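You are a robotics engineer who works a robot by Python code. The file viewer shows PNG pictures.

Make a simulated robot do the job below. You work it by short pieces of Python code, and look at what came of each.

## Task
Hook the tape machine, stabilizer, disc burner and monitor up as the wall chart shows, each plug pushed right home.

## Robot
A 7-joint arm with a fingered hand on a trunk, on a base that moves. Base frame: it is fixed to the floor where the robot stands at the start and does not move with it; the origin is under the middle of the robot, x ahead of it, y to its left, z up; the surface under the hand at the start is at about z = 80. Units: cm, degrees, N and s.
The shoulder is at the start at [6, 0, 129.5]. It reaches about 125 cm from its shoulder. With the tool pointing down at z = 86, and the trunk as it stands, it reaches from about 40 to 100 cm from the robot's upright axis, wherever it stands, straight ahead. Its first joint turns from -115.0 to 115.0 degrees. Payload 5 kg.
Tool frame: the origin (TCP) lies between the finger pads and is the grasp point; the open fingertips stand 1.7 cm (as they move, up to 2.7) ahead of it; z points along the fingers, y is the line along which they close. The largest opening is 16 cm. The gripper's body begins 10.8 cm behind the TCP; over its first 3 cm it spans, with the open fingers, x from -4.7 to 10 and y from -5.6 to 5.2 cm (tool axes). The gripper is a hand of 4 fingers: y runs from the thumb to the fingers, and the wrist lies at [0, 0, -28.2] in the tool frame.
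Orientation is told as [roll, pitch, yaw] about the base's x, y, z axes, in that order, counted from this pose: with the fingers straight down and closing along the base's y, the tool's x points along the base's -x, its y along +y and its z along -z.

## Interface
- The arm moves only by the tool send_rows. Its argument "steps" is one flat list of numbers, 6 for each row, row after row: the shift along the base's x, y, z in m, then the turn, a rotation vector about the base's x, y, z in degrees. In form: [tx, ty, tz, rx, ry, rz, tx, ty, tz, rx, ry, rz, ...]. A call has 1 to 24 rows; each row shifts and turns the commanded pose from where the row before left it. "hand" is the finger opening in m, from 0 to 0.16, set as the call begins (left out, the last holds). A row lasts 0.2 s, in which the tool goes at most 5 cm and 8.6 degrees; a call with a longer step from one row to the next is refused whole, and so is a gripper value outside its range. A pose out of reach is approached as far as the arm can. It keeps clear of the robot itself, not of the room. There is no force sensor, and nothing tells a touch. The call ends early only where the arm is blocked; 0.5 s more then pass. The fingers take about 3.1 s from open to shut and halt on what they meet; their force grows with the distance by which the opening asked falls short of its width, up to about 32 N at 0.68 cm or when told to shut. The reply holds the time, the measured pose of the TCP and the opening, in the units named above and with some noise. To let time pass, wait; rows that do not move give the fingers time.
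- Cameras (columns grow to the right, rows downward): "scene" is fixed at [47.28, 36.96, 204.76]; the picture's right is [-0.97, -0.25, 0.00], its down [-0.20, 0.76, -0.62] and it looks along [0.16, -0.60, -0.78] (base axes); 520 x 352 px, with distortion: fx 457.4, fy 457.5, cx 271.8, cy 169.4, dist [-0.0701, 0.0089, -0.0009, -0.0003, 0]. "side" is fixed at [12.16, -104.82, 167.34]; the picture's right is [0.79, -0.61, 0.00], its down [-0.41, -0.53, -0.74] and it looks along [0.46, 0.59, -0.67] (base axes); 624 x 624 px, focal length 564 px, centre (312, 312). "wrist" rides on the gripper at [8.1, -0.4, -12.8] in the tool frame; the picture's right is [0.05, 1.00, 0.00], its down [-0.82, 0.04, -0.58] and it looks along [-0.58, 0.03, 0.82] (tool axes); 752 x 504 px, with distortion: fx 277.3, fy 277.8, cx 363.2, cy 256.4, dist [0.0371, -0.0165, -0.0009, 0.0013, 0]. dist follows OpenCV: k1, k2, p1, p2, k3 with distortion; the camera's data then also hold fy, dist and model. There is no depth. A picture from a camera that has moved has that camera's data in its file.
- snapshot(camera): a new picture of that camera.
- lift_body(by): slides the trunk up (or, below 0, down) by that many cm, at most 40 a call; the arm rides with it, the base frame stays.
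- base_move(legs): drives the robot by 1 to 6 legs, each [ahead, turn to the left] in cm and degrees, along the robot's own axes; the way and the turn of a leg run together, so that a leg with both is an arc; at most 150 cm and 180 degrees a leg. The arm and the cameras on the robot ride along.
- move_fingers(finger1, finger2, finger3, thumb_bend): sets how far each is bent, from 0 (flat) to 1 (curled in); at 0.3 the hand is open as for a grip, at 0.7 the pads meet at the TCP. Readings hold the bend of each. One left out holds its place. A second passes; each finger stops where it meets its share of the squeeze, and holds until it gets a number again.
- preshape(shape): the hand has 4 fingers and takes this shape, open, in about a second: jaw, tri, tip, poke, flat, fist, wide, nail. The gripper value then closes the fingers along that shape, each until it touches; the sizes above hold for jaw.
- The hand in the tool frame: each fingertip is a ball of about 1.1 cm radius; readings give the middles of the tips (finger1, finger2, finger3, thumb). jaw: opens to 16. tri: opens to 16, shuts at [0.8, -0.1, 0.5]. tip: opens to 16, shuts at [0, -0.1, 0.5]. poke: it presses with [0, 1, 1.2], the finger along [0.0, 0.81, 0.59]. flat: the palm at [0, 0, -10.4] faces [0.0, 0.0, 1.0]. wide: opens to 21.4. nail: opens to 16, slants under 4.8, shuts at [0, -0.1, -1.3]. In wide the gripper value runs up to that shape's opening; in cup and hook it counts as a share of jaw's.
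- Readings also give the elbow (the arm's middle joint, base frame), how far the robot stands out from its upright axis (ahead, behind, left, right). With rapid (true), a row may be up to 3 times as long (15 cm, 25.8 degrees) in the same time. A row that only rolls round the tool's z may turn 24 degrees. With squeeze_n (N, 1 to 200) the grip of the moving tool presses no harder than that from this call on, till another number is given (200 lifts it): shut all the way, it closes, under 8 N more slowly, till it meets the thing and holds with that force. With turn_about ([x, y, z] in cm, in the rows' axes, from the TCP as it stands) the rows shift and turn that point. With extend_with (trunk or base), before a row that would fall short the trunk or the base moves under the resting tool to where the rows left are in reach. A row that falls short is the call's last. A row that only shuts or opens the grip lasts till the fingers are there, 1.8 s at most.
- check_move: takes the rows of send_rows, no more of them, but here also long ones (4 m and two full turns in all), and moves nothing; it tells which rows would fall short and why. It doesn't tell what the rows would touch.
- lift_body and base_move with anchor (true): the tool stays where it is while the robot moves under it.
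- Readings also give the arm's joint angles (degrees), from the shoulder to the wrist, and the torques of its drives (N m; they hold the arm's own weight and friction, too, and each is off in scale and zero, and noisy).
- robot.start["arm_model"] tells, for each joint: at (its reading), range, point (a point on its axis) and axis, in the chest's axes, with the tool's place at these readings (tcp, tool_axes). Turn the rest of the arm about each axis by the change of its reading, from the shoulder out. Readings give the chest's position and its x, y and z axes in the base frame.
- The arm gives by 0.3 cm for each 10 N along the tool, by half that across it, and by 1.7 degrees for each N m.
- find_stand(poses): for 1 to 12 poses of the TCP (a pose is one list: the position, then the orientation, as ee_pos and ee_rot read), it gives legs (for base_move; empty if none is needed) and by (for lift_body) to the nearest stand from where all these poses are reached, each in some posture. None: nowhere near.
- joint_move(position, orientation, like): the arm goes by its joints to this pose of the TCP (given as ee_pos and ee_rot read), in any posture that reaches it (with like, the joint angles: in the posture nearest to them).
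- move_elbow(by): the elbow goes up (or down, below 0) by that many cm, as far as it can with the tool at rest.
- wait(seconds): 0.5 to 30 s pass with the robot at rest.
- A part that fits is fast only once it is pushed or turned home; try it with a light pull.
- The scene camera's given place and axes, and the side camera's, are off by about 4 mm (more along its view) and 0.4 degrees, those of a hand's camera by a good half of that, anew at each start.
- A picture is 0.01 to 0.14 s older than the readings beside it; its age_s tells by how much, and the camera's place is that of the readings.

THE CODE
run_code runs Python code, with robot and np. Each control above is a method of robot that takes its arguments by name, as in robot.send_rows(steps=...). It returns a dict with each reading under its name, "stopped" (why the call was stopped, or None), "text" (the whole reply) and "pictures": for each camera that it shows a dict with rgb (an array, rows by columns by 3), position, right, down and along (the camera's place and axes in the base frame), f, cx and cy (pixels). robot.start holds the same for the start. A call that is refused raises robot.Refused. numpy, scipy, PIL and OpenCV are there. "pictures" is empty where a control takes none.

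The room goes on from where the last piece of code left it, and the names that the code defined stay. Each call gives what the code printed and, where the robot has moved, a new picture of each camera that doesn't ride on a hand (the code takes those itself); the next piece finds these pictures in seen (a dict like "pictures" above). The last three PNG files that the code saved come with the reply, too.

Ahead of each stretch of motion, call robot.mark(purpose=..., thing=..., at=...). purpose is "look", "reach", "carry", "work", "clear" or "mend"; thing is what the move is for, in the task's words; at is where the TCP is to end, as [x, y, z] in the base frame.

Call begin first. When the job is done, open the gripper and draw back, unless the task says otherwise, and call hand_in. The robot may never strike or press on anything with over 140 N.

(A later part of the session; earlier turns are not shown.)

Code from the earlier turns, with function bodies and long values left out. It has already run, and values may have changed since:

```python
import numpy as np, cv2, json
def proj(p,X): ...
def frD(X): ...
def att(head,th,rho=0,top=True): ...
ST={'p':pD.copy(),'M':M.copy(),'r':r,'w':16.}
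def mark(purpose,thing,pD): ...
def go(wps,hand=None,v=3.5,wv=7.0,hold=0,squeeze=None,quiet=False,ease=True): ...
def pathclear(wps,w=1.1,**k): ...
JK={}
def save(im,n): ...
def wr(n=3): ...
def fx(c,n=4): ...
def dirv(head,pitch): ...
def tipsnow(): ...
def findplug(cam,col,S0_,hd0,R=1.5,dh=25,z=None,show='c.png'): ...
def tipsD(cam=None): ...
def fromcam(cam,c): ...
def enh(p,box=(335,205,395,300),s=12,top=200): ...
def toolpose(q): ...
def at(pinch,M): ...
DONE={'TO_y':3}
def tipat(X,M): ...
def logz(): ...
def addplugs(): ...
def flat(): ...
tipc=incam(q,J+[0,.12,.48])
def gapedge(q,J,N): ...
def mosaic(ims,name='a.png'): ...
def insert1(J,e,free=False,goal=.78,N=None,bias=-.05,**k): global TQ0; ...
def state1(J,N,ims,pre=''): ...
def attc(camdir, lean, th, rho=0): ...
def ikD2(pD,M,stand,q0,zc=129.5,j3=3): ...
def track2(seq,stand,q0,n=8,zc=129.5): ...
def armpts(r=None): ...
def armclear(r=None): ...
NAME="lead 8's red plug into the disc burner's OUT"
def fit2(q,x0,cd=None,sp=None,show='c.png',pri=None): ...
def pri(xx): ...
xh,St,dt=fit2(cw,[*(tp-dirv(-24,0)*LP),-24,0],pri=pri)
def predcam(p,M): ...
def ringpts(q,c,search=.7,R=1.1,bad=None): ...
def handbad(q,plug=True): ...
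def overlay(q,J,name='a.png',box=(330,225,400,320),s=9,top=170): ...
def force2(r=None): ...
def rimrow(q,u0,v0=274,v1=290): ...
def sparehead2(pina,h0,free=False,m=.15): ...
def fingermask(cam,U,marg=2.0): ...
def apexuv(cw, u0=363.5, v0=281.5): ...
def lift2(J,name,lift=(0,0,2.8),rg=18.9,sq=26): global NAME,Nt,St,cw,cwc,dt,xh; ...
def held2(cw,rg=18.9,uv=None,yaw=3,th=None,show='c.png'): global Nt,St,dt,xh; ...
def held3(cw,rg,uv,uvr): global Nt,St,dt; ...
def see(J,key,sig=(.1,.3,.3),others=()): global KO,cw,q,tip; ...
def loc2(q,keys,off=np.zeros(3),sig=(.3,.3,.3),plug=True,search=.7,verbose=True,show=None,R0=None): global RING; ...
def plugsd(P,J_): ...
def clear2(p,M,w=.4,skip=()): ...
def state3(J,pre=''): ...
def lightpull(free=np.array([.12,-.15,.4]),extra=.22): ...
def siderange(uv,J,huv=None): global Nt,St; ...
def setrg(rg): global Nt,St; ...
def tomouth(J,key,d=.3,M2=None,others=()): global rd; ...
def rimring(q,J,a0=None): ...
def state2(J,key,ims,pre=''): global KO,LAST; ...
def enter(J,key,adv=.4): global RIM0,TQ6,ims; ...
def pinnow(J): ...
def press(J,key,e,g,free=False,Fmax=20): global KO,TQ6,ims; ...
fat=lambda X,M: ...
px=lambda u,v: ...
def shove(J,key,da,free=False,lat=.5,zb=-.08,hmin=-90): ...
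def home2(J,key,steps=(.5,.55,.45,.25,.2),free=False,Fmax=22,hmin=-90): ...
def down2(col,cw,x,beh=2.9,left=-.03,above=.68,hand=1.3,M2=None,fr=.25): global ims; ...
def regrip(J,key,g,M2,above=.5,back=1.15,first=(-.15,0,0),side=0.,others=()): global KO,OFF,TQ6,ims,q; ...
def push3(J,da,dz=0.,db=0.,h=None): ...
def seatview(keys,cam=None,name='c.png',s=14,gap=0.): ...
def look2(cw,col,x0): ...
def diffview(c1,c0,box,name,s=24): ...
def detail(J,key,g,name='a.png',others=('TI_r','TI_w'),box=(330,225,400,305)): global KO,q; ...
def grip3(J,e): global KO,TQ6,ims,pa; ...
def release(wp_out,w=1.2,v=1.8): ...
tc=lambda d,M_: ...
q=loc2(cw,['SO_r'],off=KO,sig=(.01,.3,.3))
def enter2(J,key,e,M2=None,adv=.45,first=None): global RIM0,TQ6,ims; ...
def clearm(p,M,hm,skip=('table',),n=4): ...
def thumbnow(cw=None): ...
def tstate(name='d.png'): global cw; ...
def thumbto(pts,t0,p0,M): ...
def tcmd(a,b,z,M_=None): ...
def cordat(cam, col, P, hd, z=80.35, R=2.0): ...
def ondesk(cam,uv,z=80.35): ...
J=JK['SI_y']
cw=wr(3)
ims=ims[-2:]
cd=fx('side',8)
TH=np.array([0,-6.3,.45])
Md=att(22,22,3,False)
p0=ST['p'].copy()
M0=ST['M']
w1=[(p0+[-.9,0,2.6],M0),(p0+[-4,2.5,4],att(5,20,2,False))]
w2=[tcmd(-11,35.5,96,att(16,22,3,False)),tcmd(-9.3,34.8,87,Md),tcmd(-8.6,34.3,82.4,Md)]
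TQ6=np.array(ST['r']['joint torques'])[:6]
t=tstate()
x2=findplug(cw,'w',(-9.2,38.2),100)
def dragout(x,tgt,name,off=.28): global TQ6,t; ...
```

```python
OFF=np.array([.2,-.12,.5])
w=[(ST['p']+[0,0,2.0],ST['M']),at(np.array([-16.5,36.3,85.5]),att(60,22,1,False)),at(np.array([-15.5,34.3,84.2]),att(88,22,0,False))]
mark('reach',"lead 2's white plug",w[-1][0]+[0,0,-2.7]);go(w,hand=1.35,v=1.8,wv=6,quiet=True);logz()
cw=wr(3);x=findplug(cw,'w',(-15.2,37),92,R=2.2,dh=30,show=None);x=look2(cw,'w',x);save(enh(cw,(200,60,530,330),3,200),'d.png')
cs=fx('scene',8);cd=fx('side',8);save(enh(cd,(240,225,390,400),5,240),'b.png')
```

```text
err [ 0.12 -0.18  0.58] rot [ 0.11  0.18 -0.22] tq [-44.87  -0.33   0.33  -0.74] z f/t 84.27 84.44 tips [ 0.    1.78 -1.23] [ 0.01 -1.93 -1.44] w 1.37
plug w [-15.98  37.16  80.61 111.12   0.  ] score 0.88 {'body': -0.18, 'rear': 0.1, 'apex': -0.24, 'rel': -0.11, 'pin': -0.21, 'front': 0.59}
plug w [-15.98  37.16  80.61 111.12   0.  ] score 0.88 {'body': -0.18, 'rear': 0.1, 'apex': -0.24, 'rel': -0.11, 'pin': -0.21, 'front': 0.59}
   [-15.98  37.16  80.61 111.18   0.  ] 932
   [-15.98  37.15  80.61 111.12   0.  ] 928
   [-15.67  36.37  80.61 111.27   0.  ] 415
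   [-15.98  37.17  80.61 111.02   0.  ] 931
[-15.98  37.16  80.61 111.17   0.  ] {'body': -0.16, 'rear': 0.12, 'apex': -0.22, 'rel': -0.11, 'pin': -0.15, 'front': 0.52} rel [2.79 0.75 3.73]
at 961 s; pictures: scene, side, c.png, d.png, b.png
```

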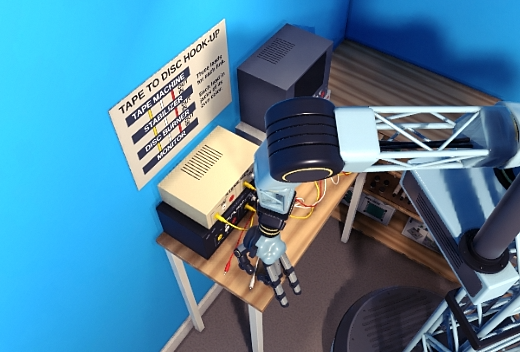

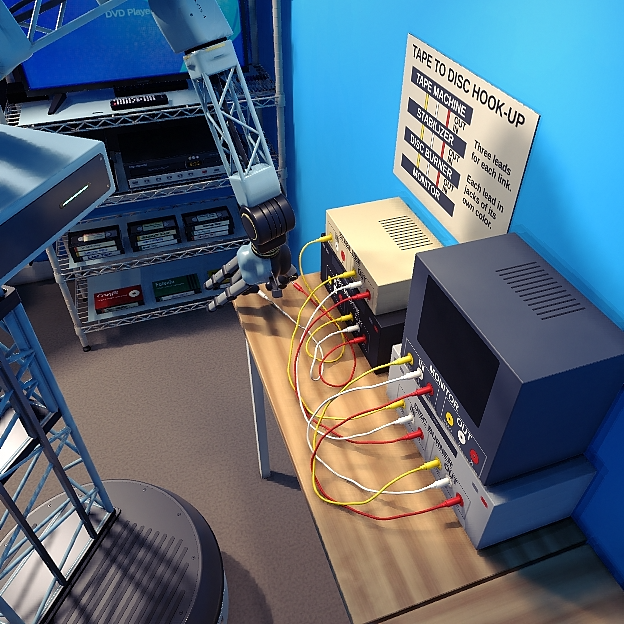

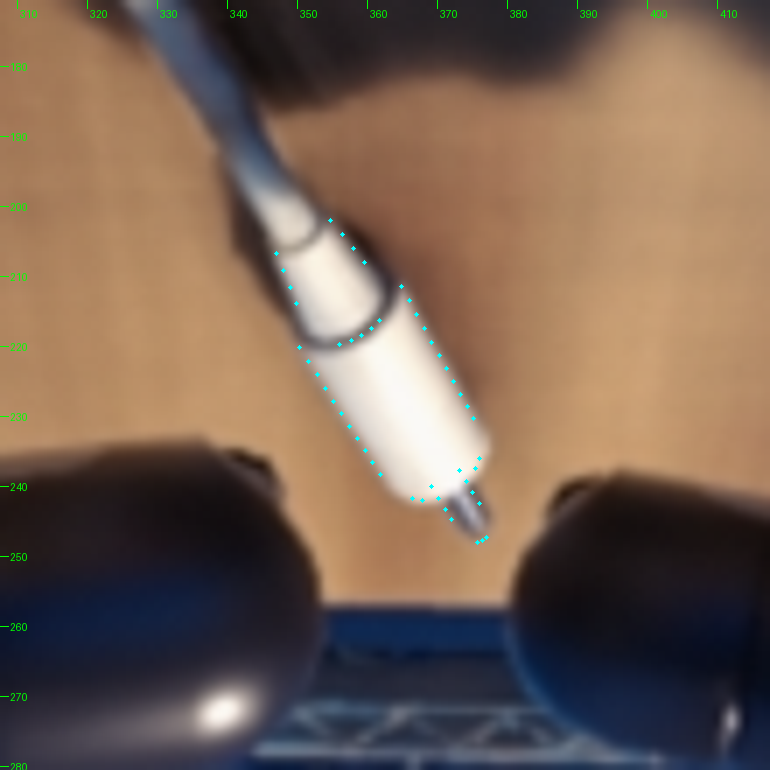

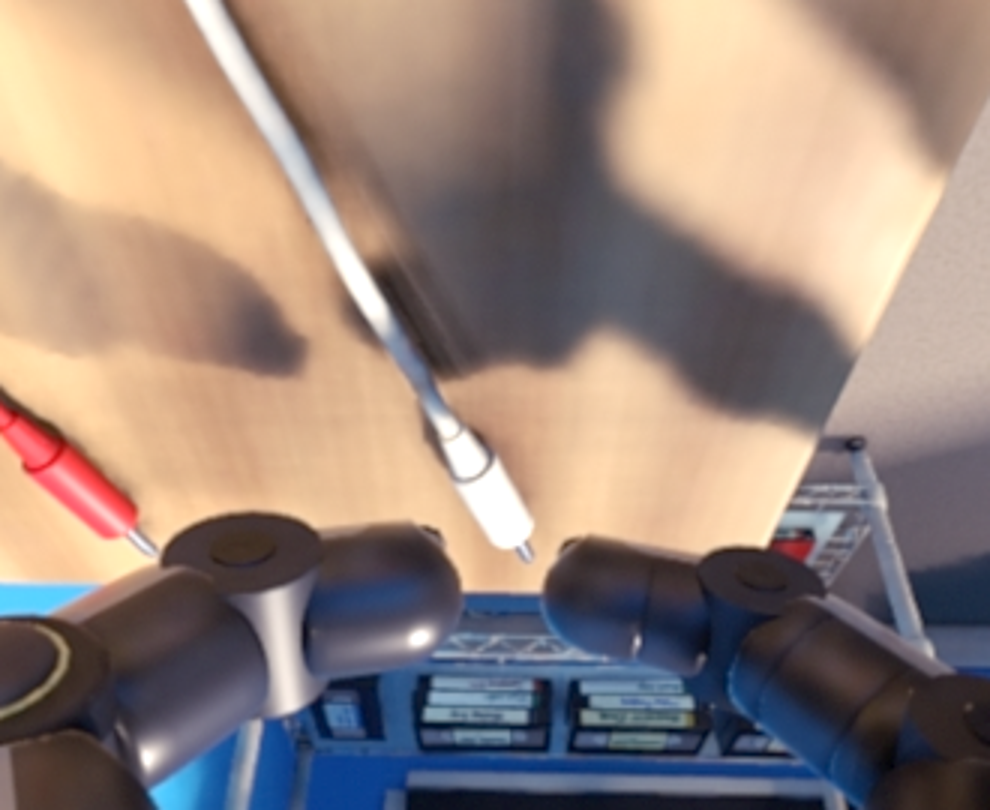

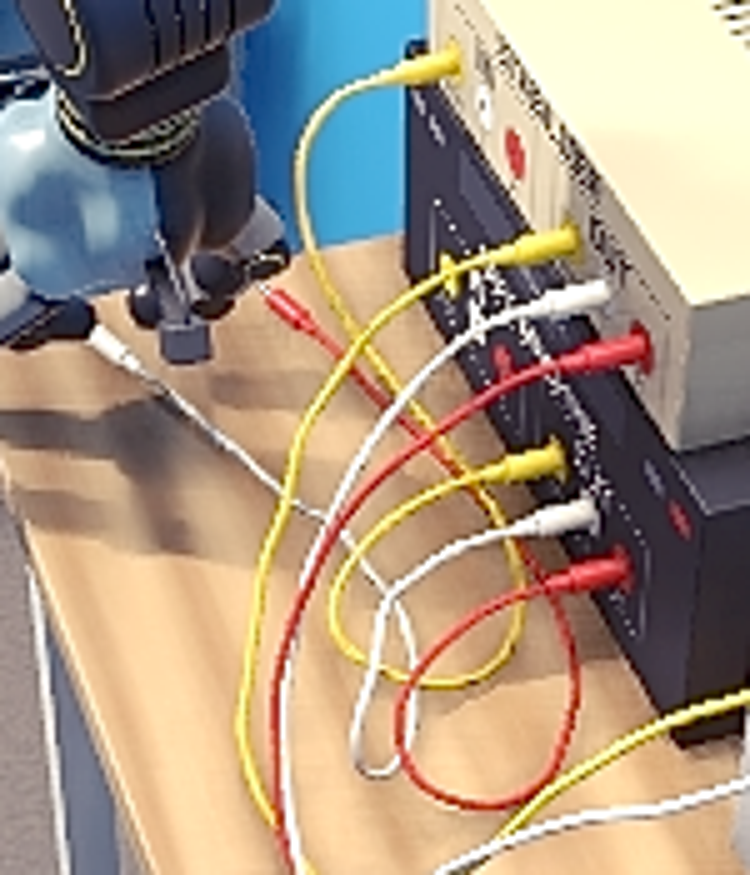

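```python
cw,x,ok=down2('w',cw,x,beh=2.86,above=.66,hand=1.35,M2=att(110,22,0,False),fr=.55);print(ok)
```

```text
err [ 0.07 -0.08  0.57] rot [-0.22  0.32 -0.34] tq [-42.25  -1.19   0.09  -0.37] z f/t 81.23 81.36 tips [ 0.03  1.64 -1.28] [ 0.01 -1.93 -1.44] w 1.43
[-16.01  37.08  80.61 109.45   0.  ] {'body': 0.35, 'rear': -0.08, 'apex': -1.21, 'rel': -0.46, 'pin': -0.11, 'front': 0.64} rel [ 2.78 -0.13  0.82] rim px [365.85 258.74]
True
at 964 s; pictures: scene, side, c.png, d.png
```

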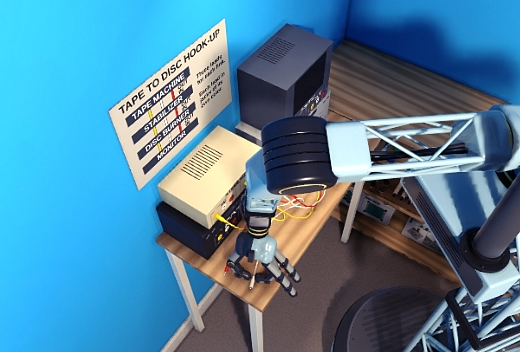

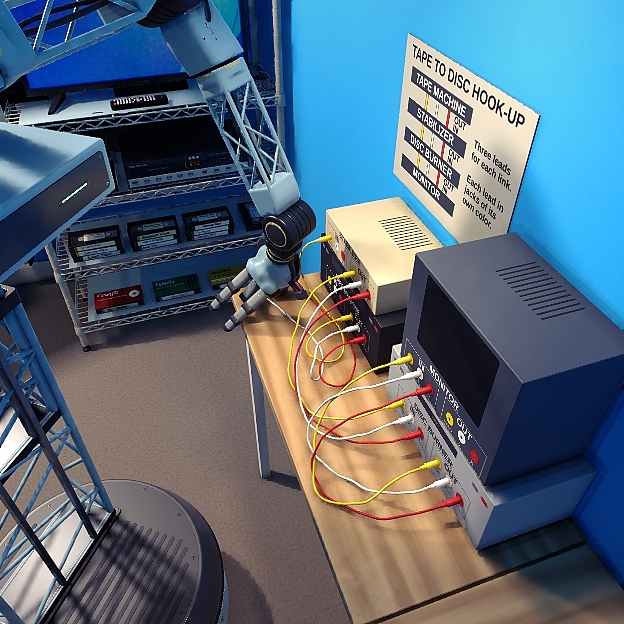

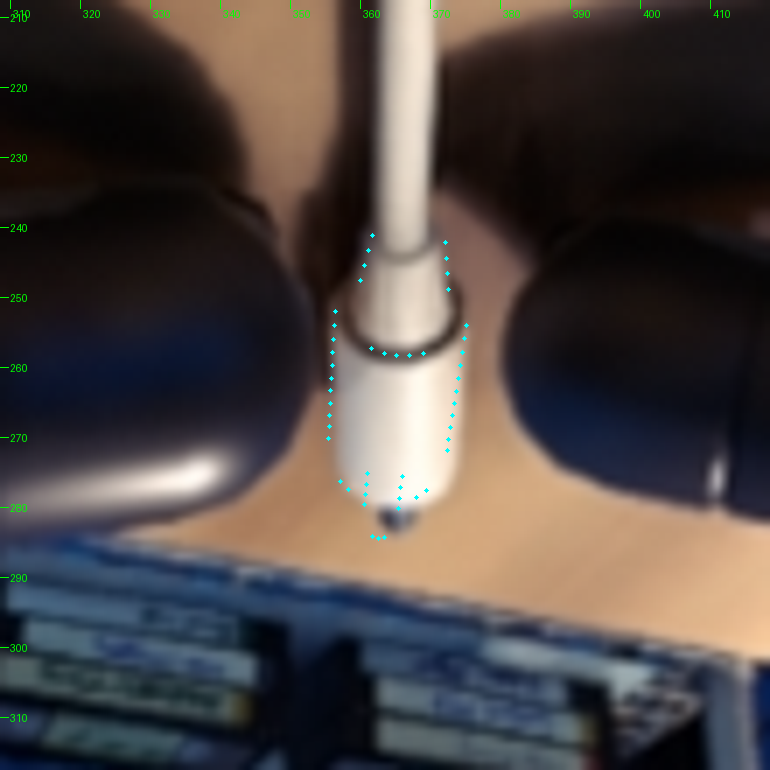

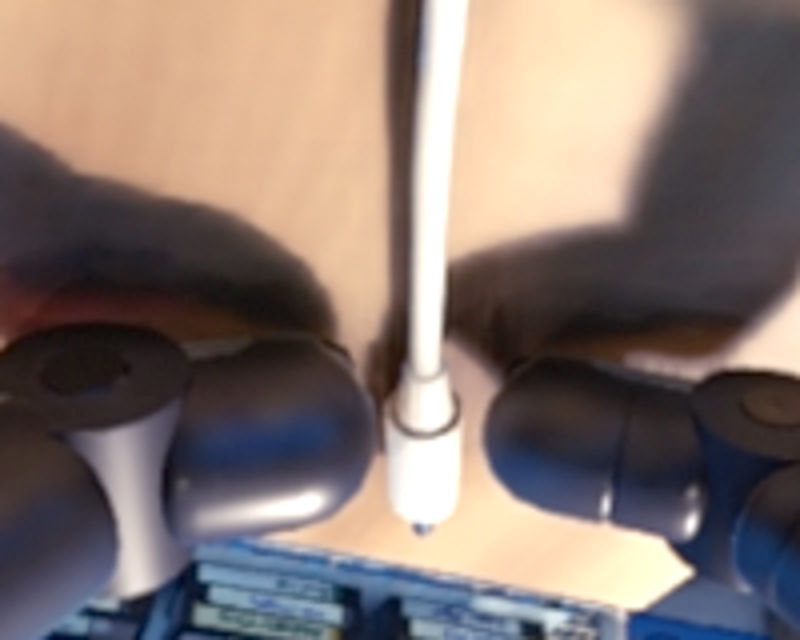

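```python
J=JK['SI_w'];lift2(J,"lead 2's white plug into the stabilizer's IN jack",(-.8,-1.2,2.8),18.95)
```

```text
err [ 0.07 -0.11  0.6 ] rot [-0.22  0.32 -0.34] tq [-43.91  -1.2    0.17  -0.49] z f/t 81.04 81.33 tips [ 0.01  1.19 -1.04] [-0.02 -1.43 -1.36] w 0.41
bend [0.02, 0.74, 0.02, 0.6]
err [ 0.15 -0.1   0.51] rot [-0.22  0.32 -0.34] tq [-45.31  -0.74   0.25  -0.75] z f/t 83.74 84.04 tips [ 0.01  1.09 -1.03] [-0.02 -1.43 -1.36] w 12.83
pin centre [368.3 277.3] contrast 119
held [-17.11  35.86  82.88 109.68  -1.2 ] sd [0.01 0.02 0.04 0.49 1.48] {'apex': 0.03, 'rel': -0.26, 'pin': 1.22} 
 St [-2.28  0.35  0.94] dt [-0.92  0.    0.39] behind 2.93 above 1.08 theq 23.0 yaw 0.1
tip range 18.95 [[368.12 278.4 ]]
at 968 s; pictures: scene, side, d.png, c.png
```

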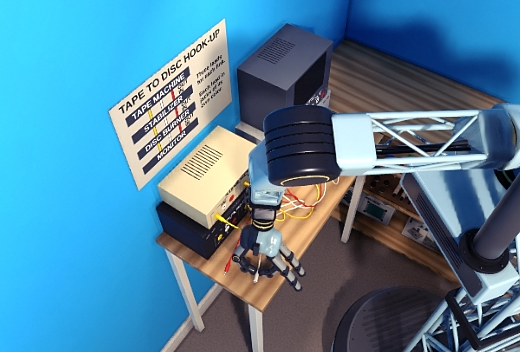

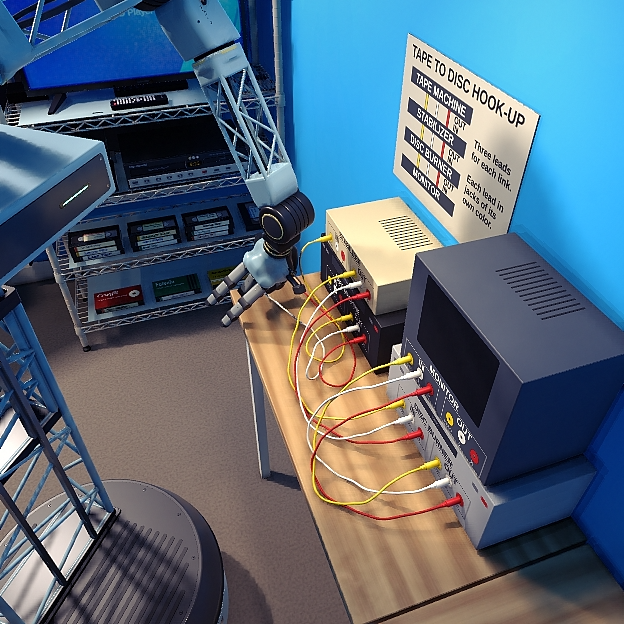

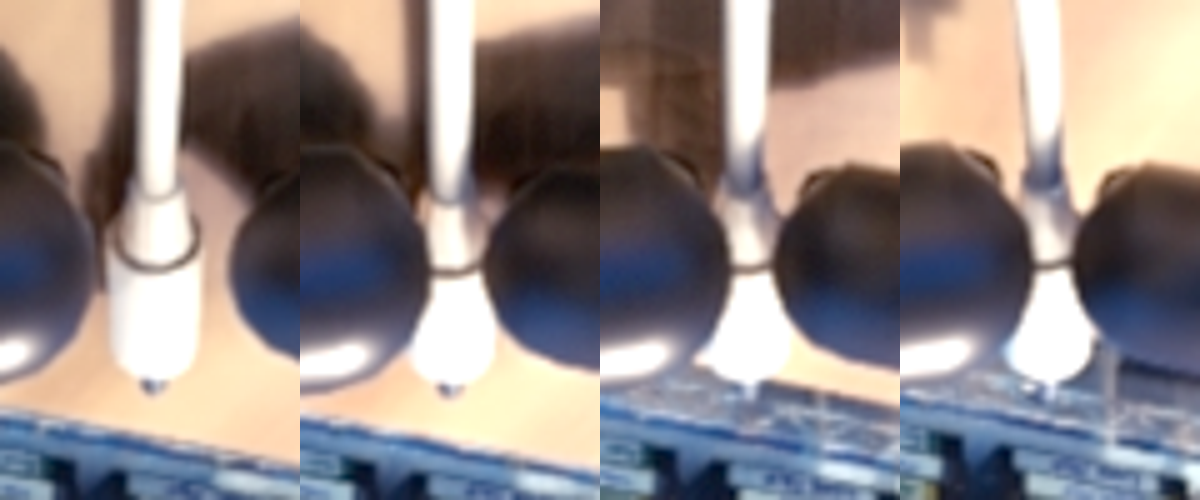

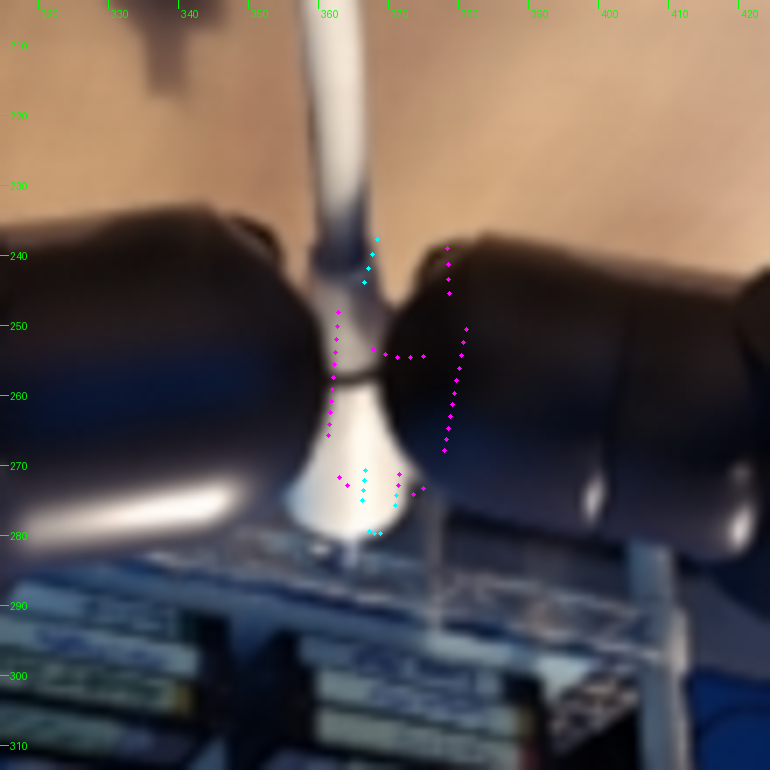

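```python
held3(cw,18.9,(364.3,282.0),(363.5,239.7))
OFF=np.array([-.25,-.22,.45]);Mg=att(-1,21,6,False)
w=[at(np.array([-17.5,29.5,87.]),att(85,22,1,False)),at(np.array([-15.5,27,92.]),att(48,22,3,False)),at(np.array([-12,26.5,97.]),att(12,22,5,False)),tipat(J+[-3.0,0,.05],Mg)]
print(pathclear(w,w=.4,v=2,wv=5))
mark('carry',NAME,w[-1][0]);go(w[:2],v=1.6,wv=5.5,quiet=True,ease=True);logz();armclear()
cw=wr(3);cd=fx('side',8)
save(enh(cw,(335,215,395,300),8,190),'a.png');save(enh(cd,(225,225,400,420),5,240),'b.png')
```

```text
tip range 18.90 [[364.32 283.14]]
behind 3.02 above 0.93 side 0.01 theq 20.9 yaw 3.5
(25, [('thumb/table', 2.3), ('f2/table', 2.3), ('f2/SI_y', 2.9), ('f1/table', 4.1), ('thumb/SI_y', 4.7), ('f3/stab', 4.7)])
err [ 0.04 -0.28  0.29] rot [ 0.13  0.09 -0.42] tq [-41.16  -0.77   0.32  -0.77] z f/t 91.7 91.88 tips [ 0.01  1.09 -1.03] [-0.02 -1.43 -1.36] w 12.72
elbow [-27.82  32.61 160.51] wrist [-21.14  18.67 116.79] j6 pt [-21.08  18.81 116.76] j5 pt [-23.2   29.68 146.07] {'mon': 25.2, 'stab': 15.6, 'wall': 39.1}
at 972 s; pictures: scene, side, a.png, b.png
```

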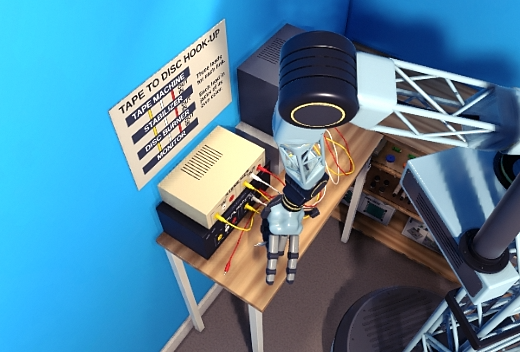

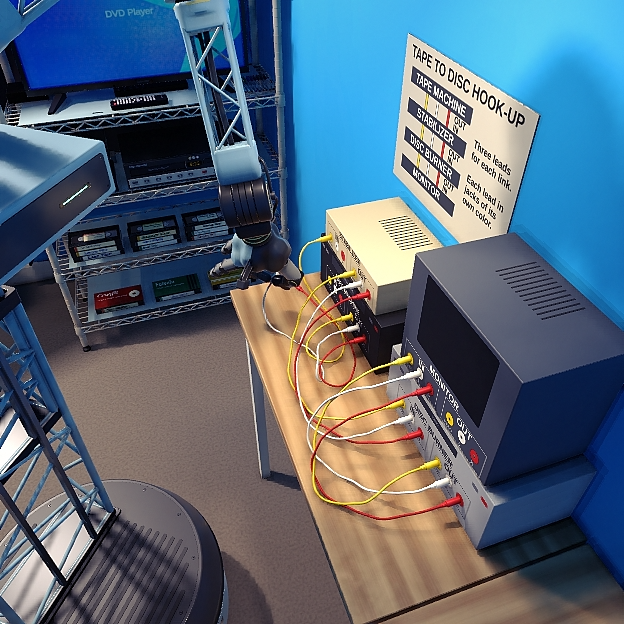

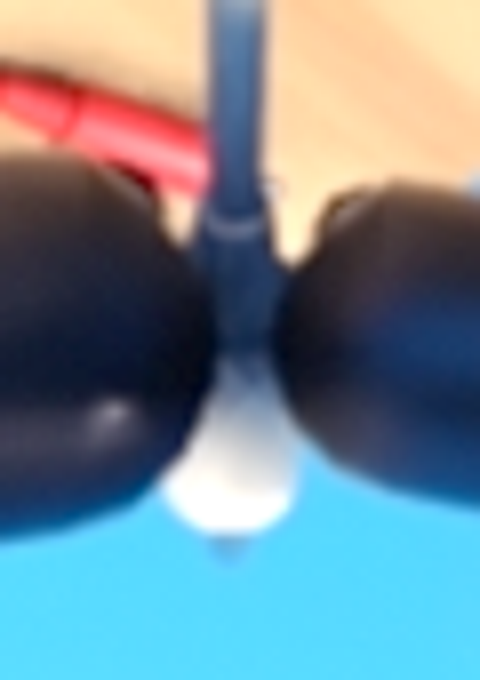

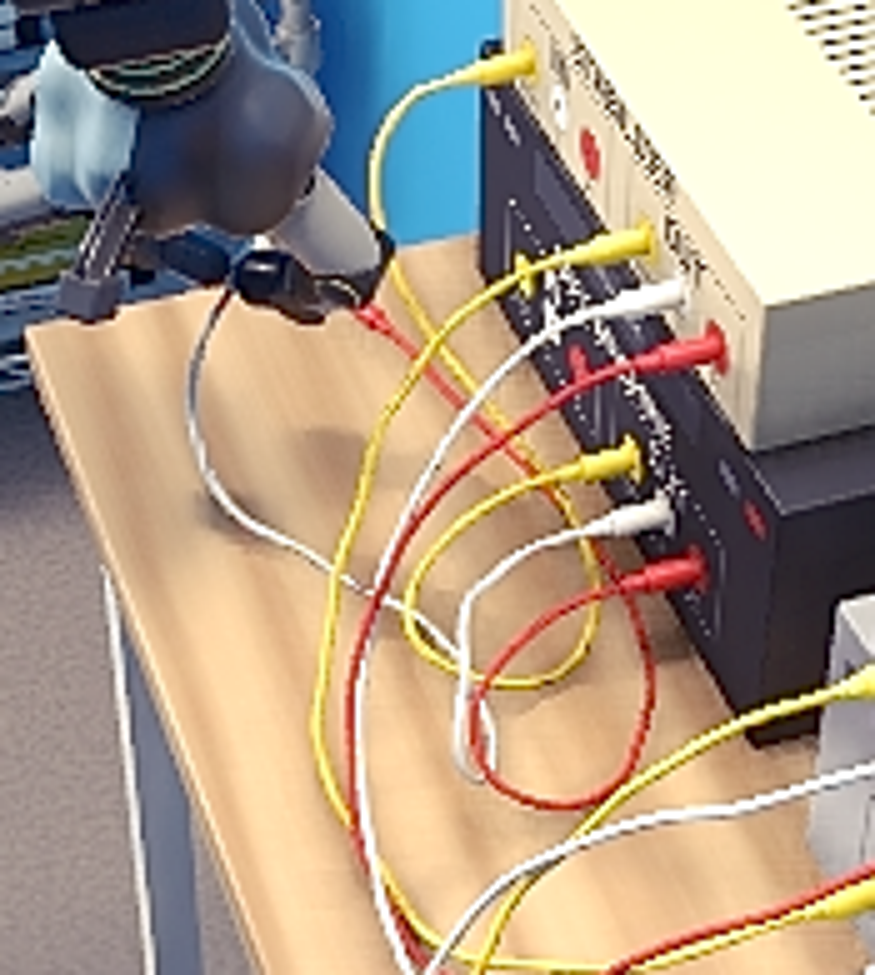

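```python
cd0=cd
go(w[2:],v=1.5,wv=5.5,quiet=True);logz();print(ST['r']['joint angles'])
KO=np.array([-.3,-.12,-.18])
see(J,'SI_w',sig=(.3,.3,.3),others=('TI_r','TI_w'))
save(enh(cw,(335,215,395,300),10,230),'c.png')
u=proj(cd0,frD(J))[0];print(u);u=u.astype(int);diffview(fx('side',16),cd0,(u[0]-26,u[1]-6,u[0]+6,u[1]+10),'b.png')
```

```text
err [-0.06 -0.13  0.55] rot [ 0.06 -0.12 -0.27] tq [-42.06  -3.38   0.47  -0.63] z f/t 97.69 97.74 tips [ 0.01  1.09 -1.03] [-0.02 -1.43 -1.36] w 12.72
[-77.0, 57.2, -16.1, 119.1, -22.6, -17.8, -32.2]
rings [('SI_w', 65, 1.014, 124), ('TI_r', 72, 1.076, 149), ('TI_w', 46, 1.084, 189)] off [-0.28 -0.12 -0.14] rms 0.33
to hole [ 2.92  0.09 -0.02]
side px per cm z [ 0.14 -3.83]
[336.41 245.78]
at 974 s; pictures: scene, side, a.png, c.png, b.png
```

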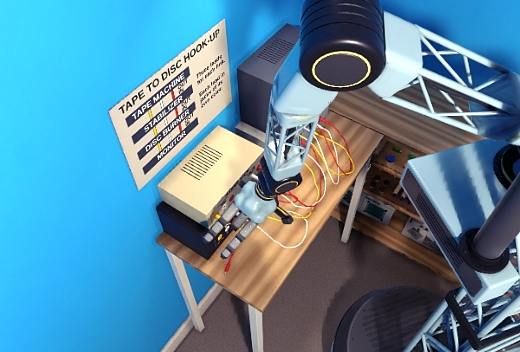

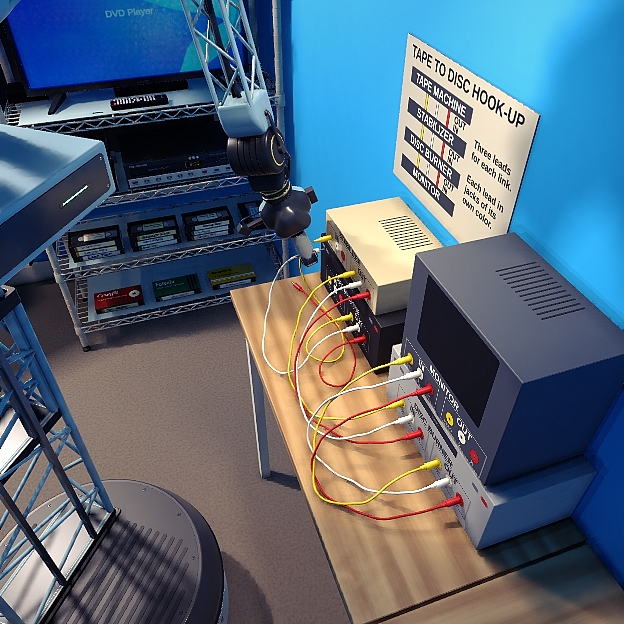

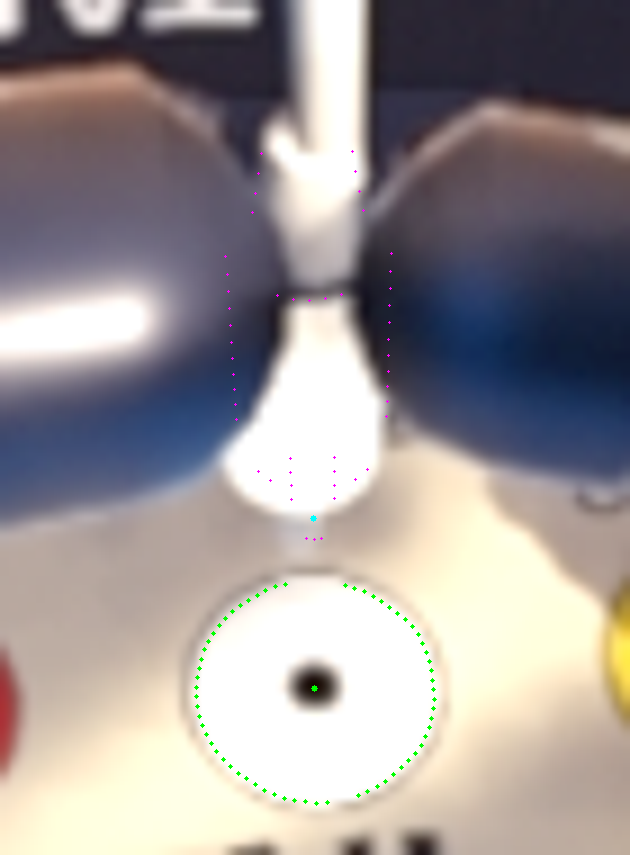

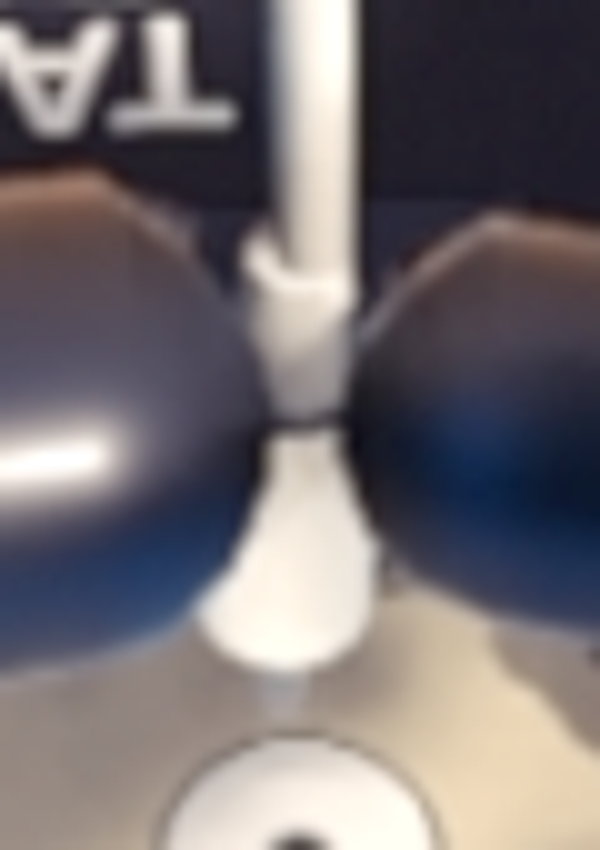

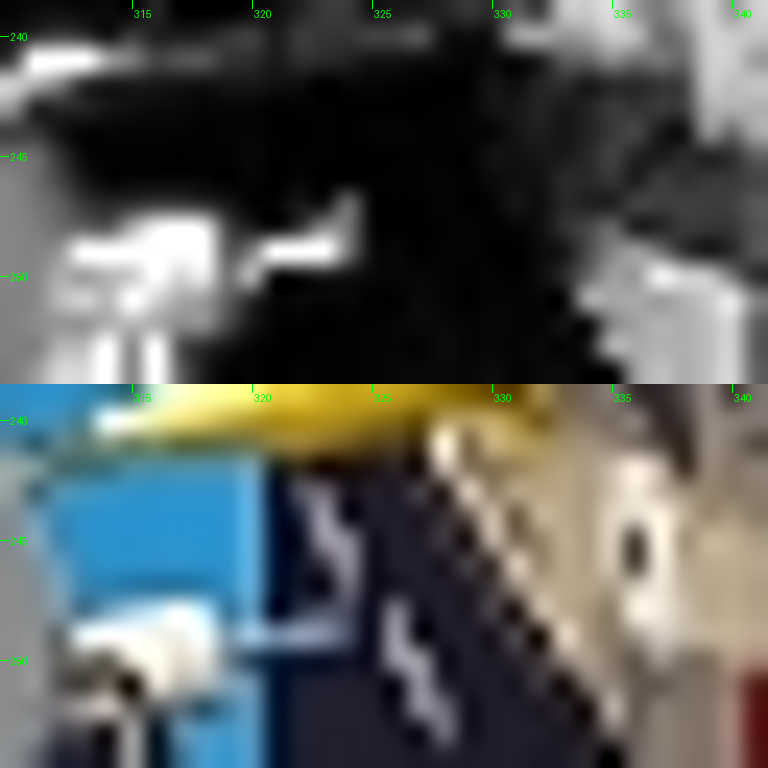

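```python
held3(cw,18.9,(362.8,284.1),(364.6,239.6))
rg=siderange((324.3,248.6),J,huv=(336.05,245.5));rg2=siderange((324.3,248.6),J)
held3(cw,(rg+rg2)/2-.1,(362.8,284.1),(364.6,239.6));see(J,'SI_w',sig=(.3,.3,.3),others=('TI_r',))
tomouth(J,'SI_w',M2=att(-1,19.5,6,False),d=.45,others=('TI_r',));print(clear2(*toolpose(q),skip=()));save(enh(cw,(345,270,380,300),24,220),'c.png');print(ST['r']['joint angles'])
```

```text
tip range 18.90 [[362.75 285.31]]
behind 3.05 above 0.98 side 0.06 theq 18.6 yaw 1.5
range 19.01 miss 0.52 px
range 18.90 miss 0.32 px
tip range 18.85 [[362.75 285.31]]
behind 3.02 above 0.95 side 0.06 theq 18.7 yaw 1.5
rings [('SI_w', 63, 1.015, 124), ('TI_r', 72, 1.077, 150)] off [-0.29 -0.12 -0.14] rms 0.24
to hole [ 2.9   0.21 -0.17]
side px per cm z [ 0.14 -3.83]
rings [('TI_r', 70, 1.074, 153)] off [-0.29 -0.16 -0.15] rms 0.31
to hole [ 0.05  0.04 -0.2 ]
side px per cm z [ 0.14 -3.83]
[('f2/SI_y', 1.06), ('f3/stab', 2.55), ('f2/stab', 3.27), ('thumb/stab', 3.32)]
[-71.9, 56.8, -12.4, 115.0, -26.5, -12.8, -31.8]
at 976 s; pictures: scene, side, a.png, b.png, c.png
```

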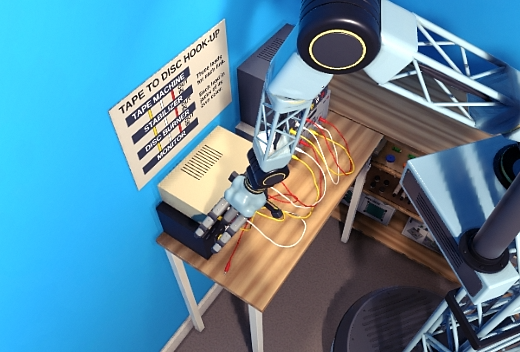

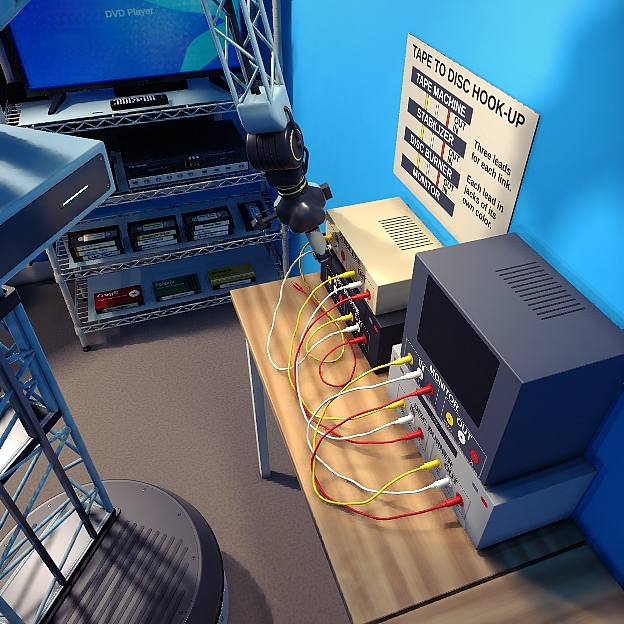

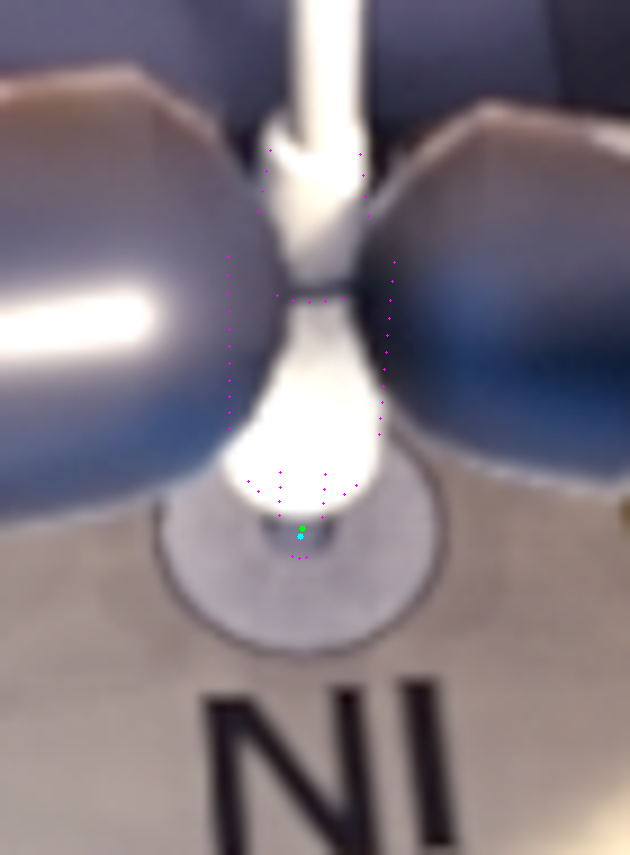

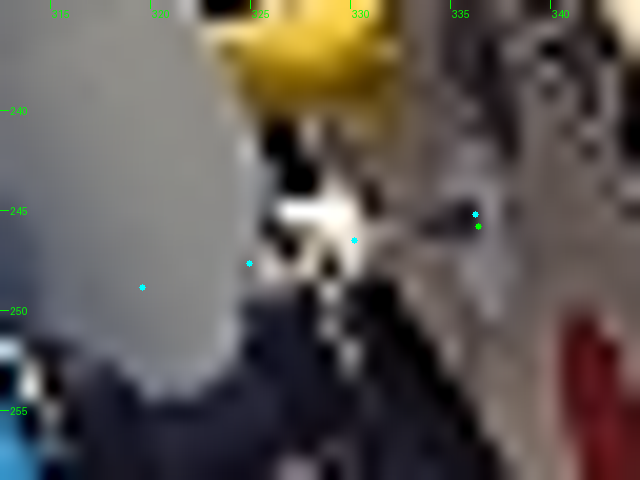

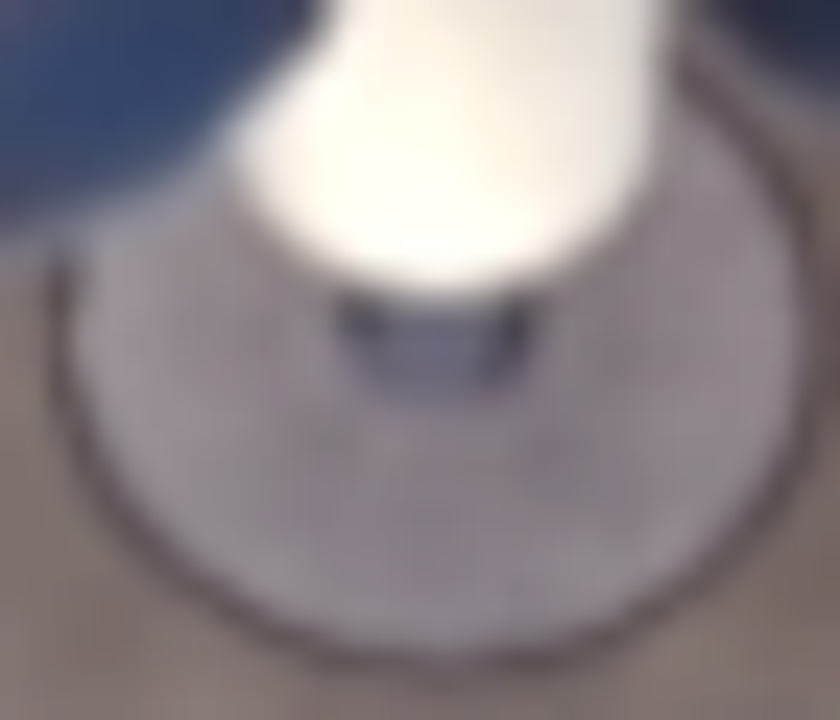

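```python
pT,MT=toolpose(q);e=J-(fromcam(q,tipc)-MT@dt*.16);print(e);e[1]=.01;e[2]=-.15
r=enter2(J,'SI_w',e,first=np.array([-.17,0,.0]),adv=.5)
detail(J,'SI_w',.85,name='c.png',others=('TI_r',))
```

```text
[ 0.21  0.04 -0.19]
in F [ 2.  -0.5  0.8] t7 0.05 pinch [-4.07 -0.17  0.87] nail [-0.01 -0.06] sep 2.52 slip 0.6px gap vis 1.13 kin 1.04 (127 41) [36]
rings [('SI_w', 36, 1.013, 45), ('TI_r', 68, 1.074, 148)] off [-0.3  -0.05 -0.17] rms 0.25
pinch [-4.08 -0.18  0.88] [-1.4  19.58  6.18]
at 978 s; pictures: scene, side, a.png, c.png, b.png
```

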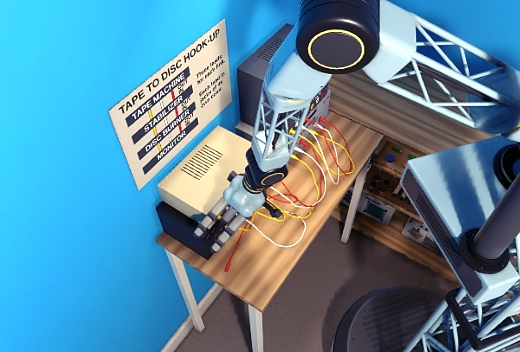

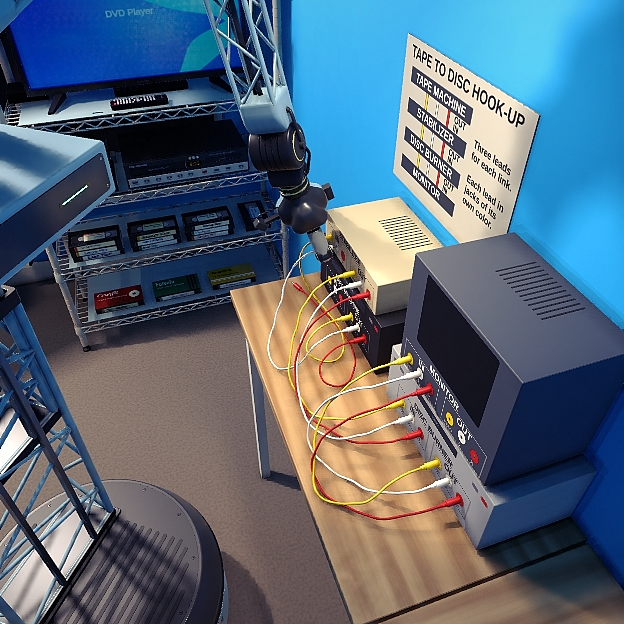

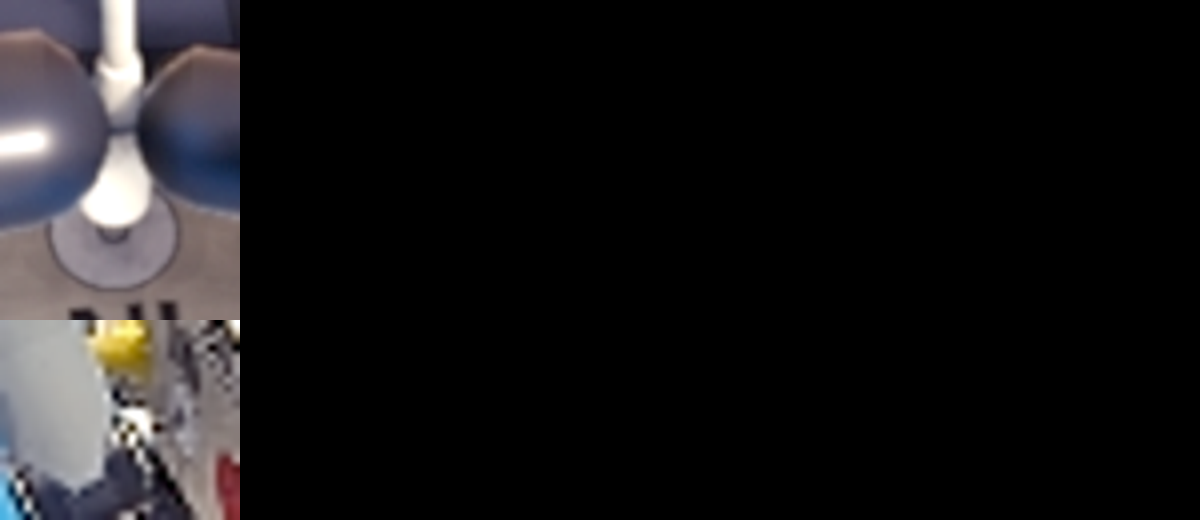

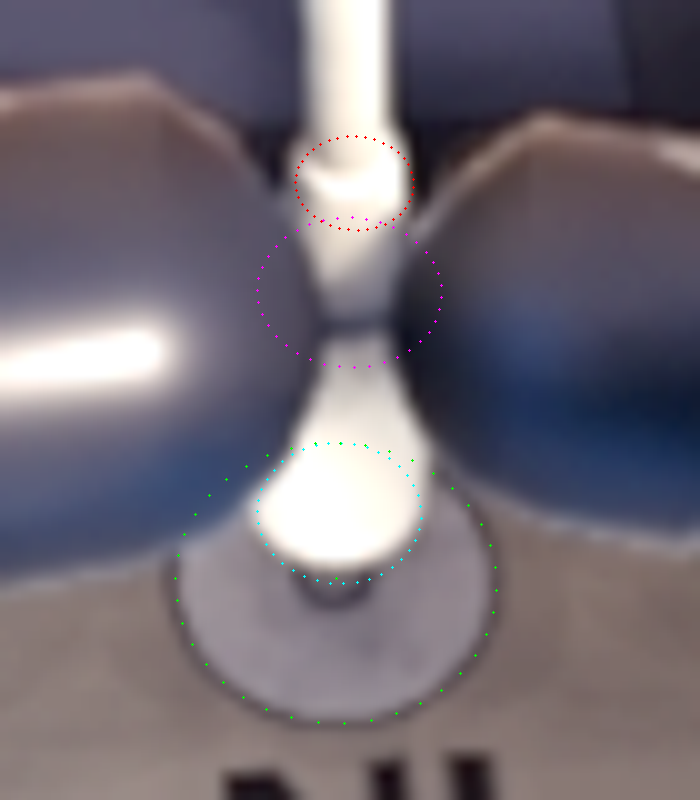

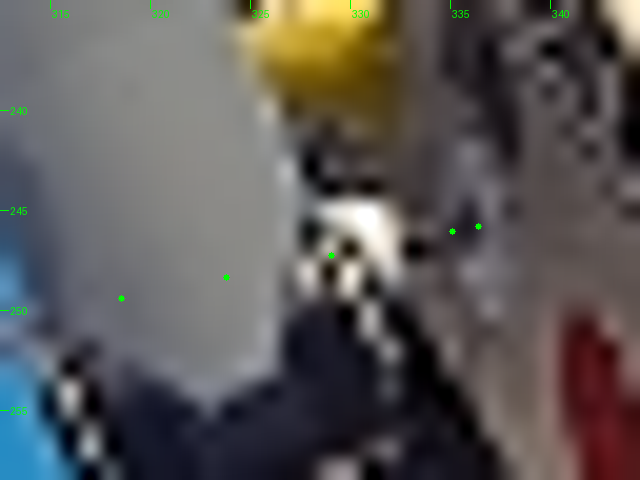

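```python
KO=q['off'].copy();M=ST['M'];ims=[]
go([(ST['p']+[.15,0,.1],M),(ST['p']+[.48,0,.15],M)],v=.2,quiet=True);r=state2(J,'SI_w',ims,'up')
ST['r']=robot.send_rows(steps=[0.]*6,hand=0.,squeeze_n=30);ST['w']=0;flat()
r=state2(J,'SI_w',ims,'resq');RIM0=rimring(LAST[0],J)[0]
r=shove(J,'SI_w',.55,free=True,lat=.8,zb=-.03)
if r[4][0]<17 and r[7]<2.: r=shove(J,'SI_w',.4,free=True,zb=-.05)
```

```text
up F [ 5.   0.1 -0.7] t7 -0.06 pinch [-3.77 -0.12  1.12] nail [0.04 0.18] sep 2.52 slip 2.0px gap vis 0.40 kin 0.74 (110 30) [15]
bend [0.0, 0.74, 0.0, 0.85]
resq F [ 3.3  0.6 -0.8] t7 -0.08 pinch [-3.76 -0.17  1.08] nail [0.   0.19] sep 2.56 slip 2.3px gap vis 0.42 kin 0.72 (111 34) [15]
push 0.55 h-1.0 F [11.5 -0.   0.3] t7 -0.07 pinch [-3.42 -0.06  1.01] nail [0.12 0.13] sep 2.56 slip -0.6px gap vis 0.30 kin 0.37 (96 33) []
push 0.40 h-1.0 F [11.2 -1.3 -1.8] t7 0.03 pinch [-2.98 -0.17  0.99] nail [-0.    0.11] sep 2.56 slip -0.7px gap vis -0.20 kin -0.07 (94 32) []
at 983 s; pictures: scene, side, a.png
```

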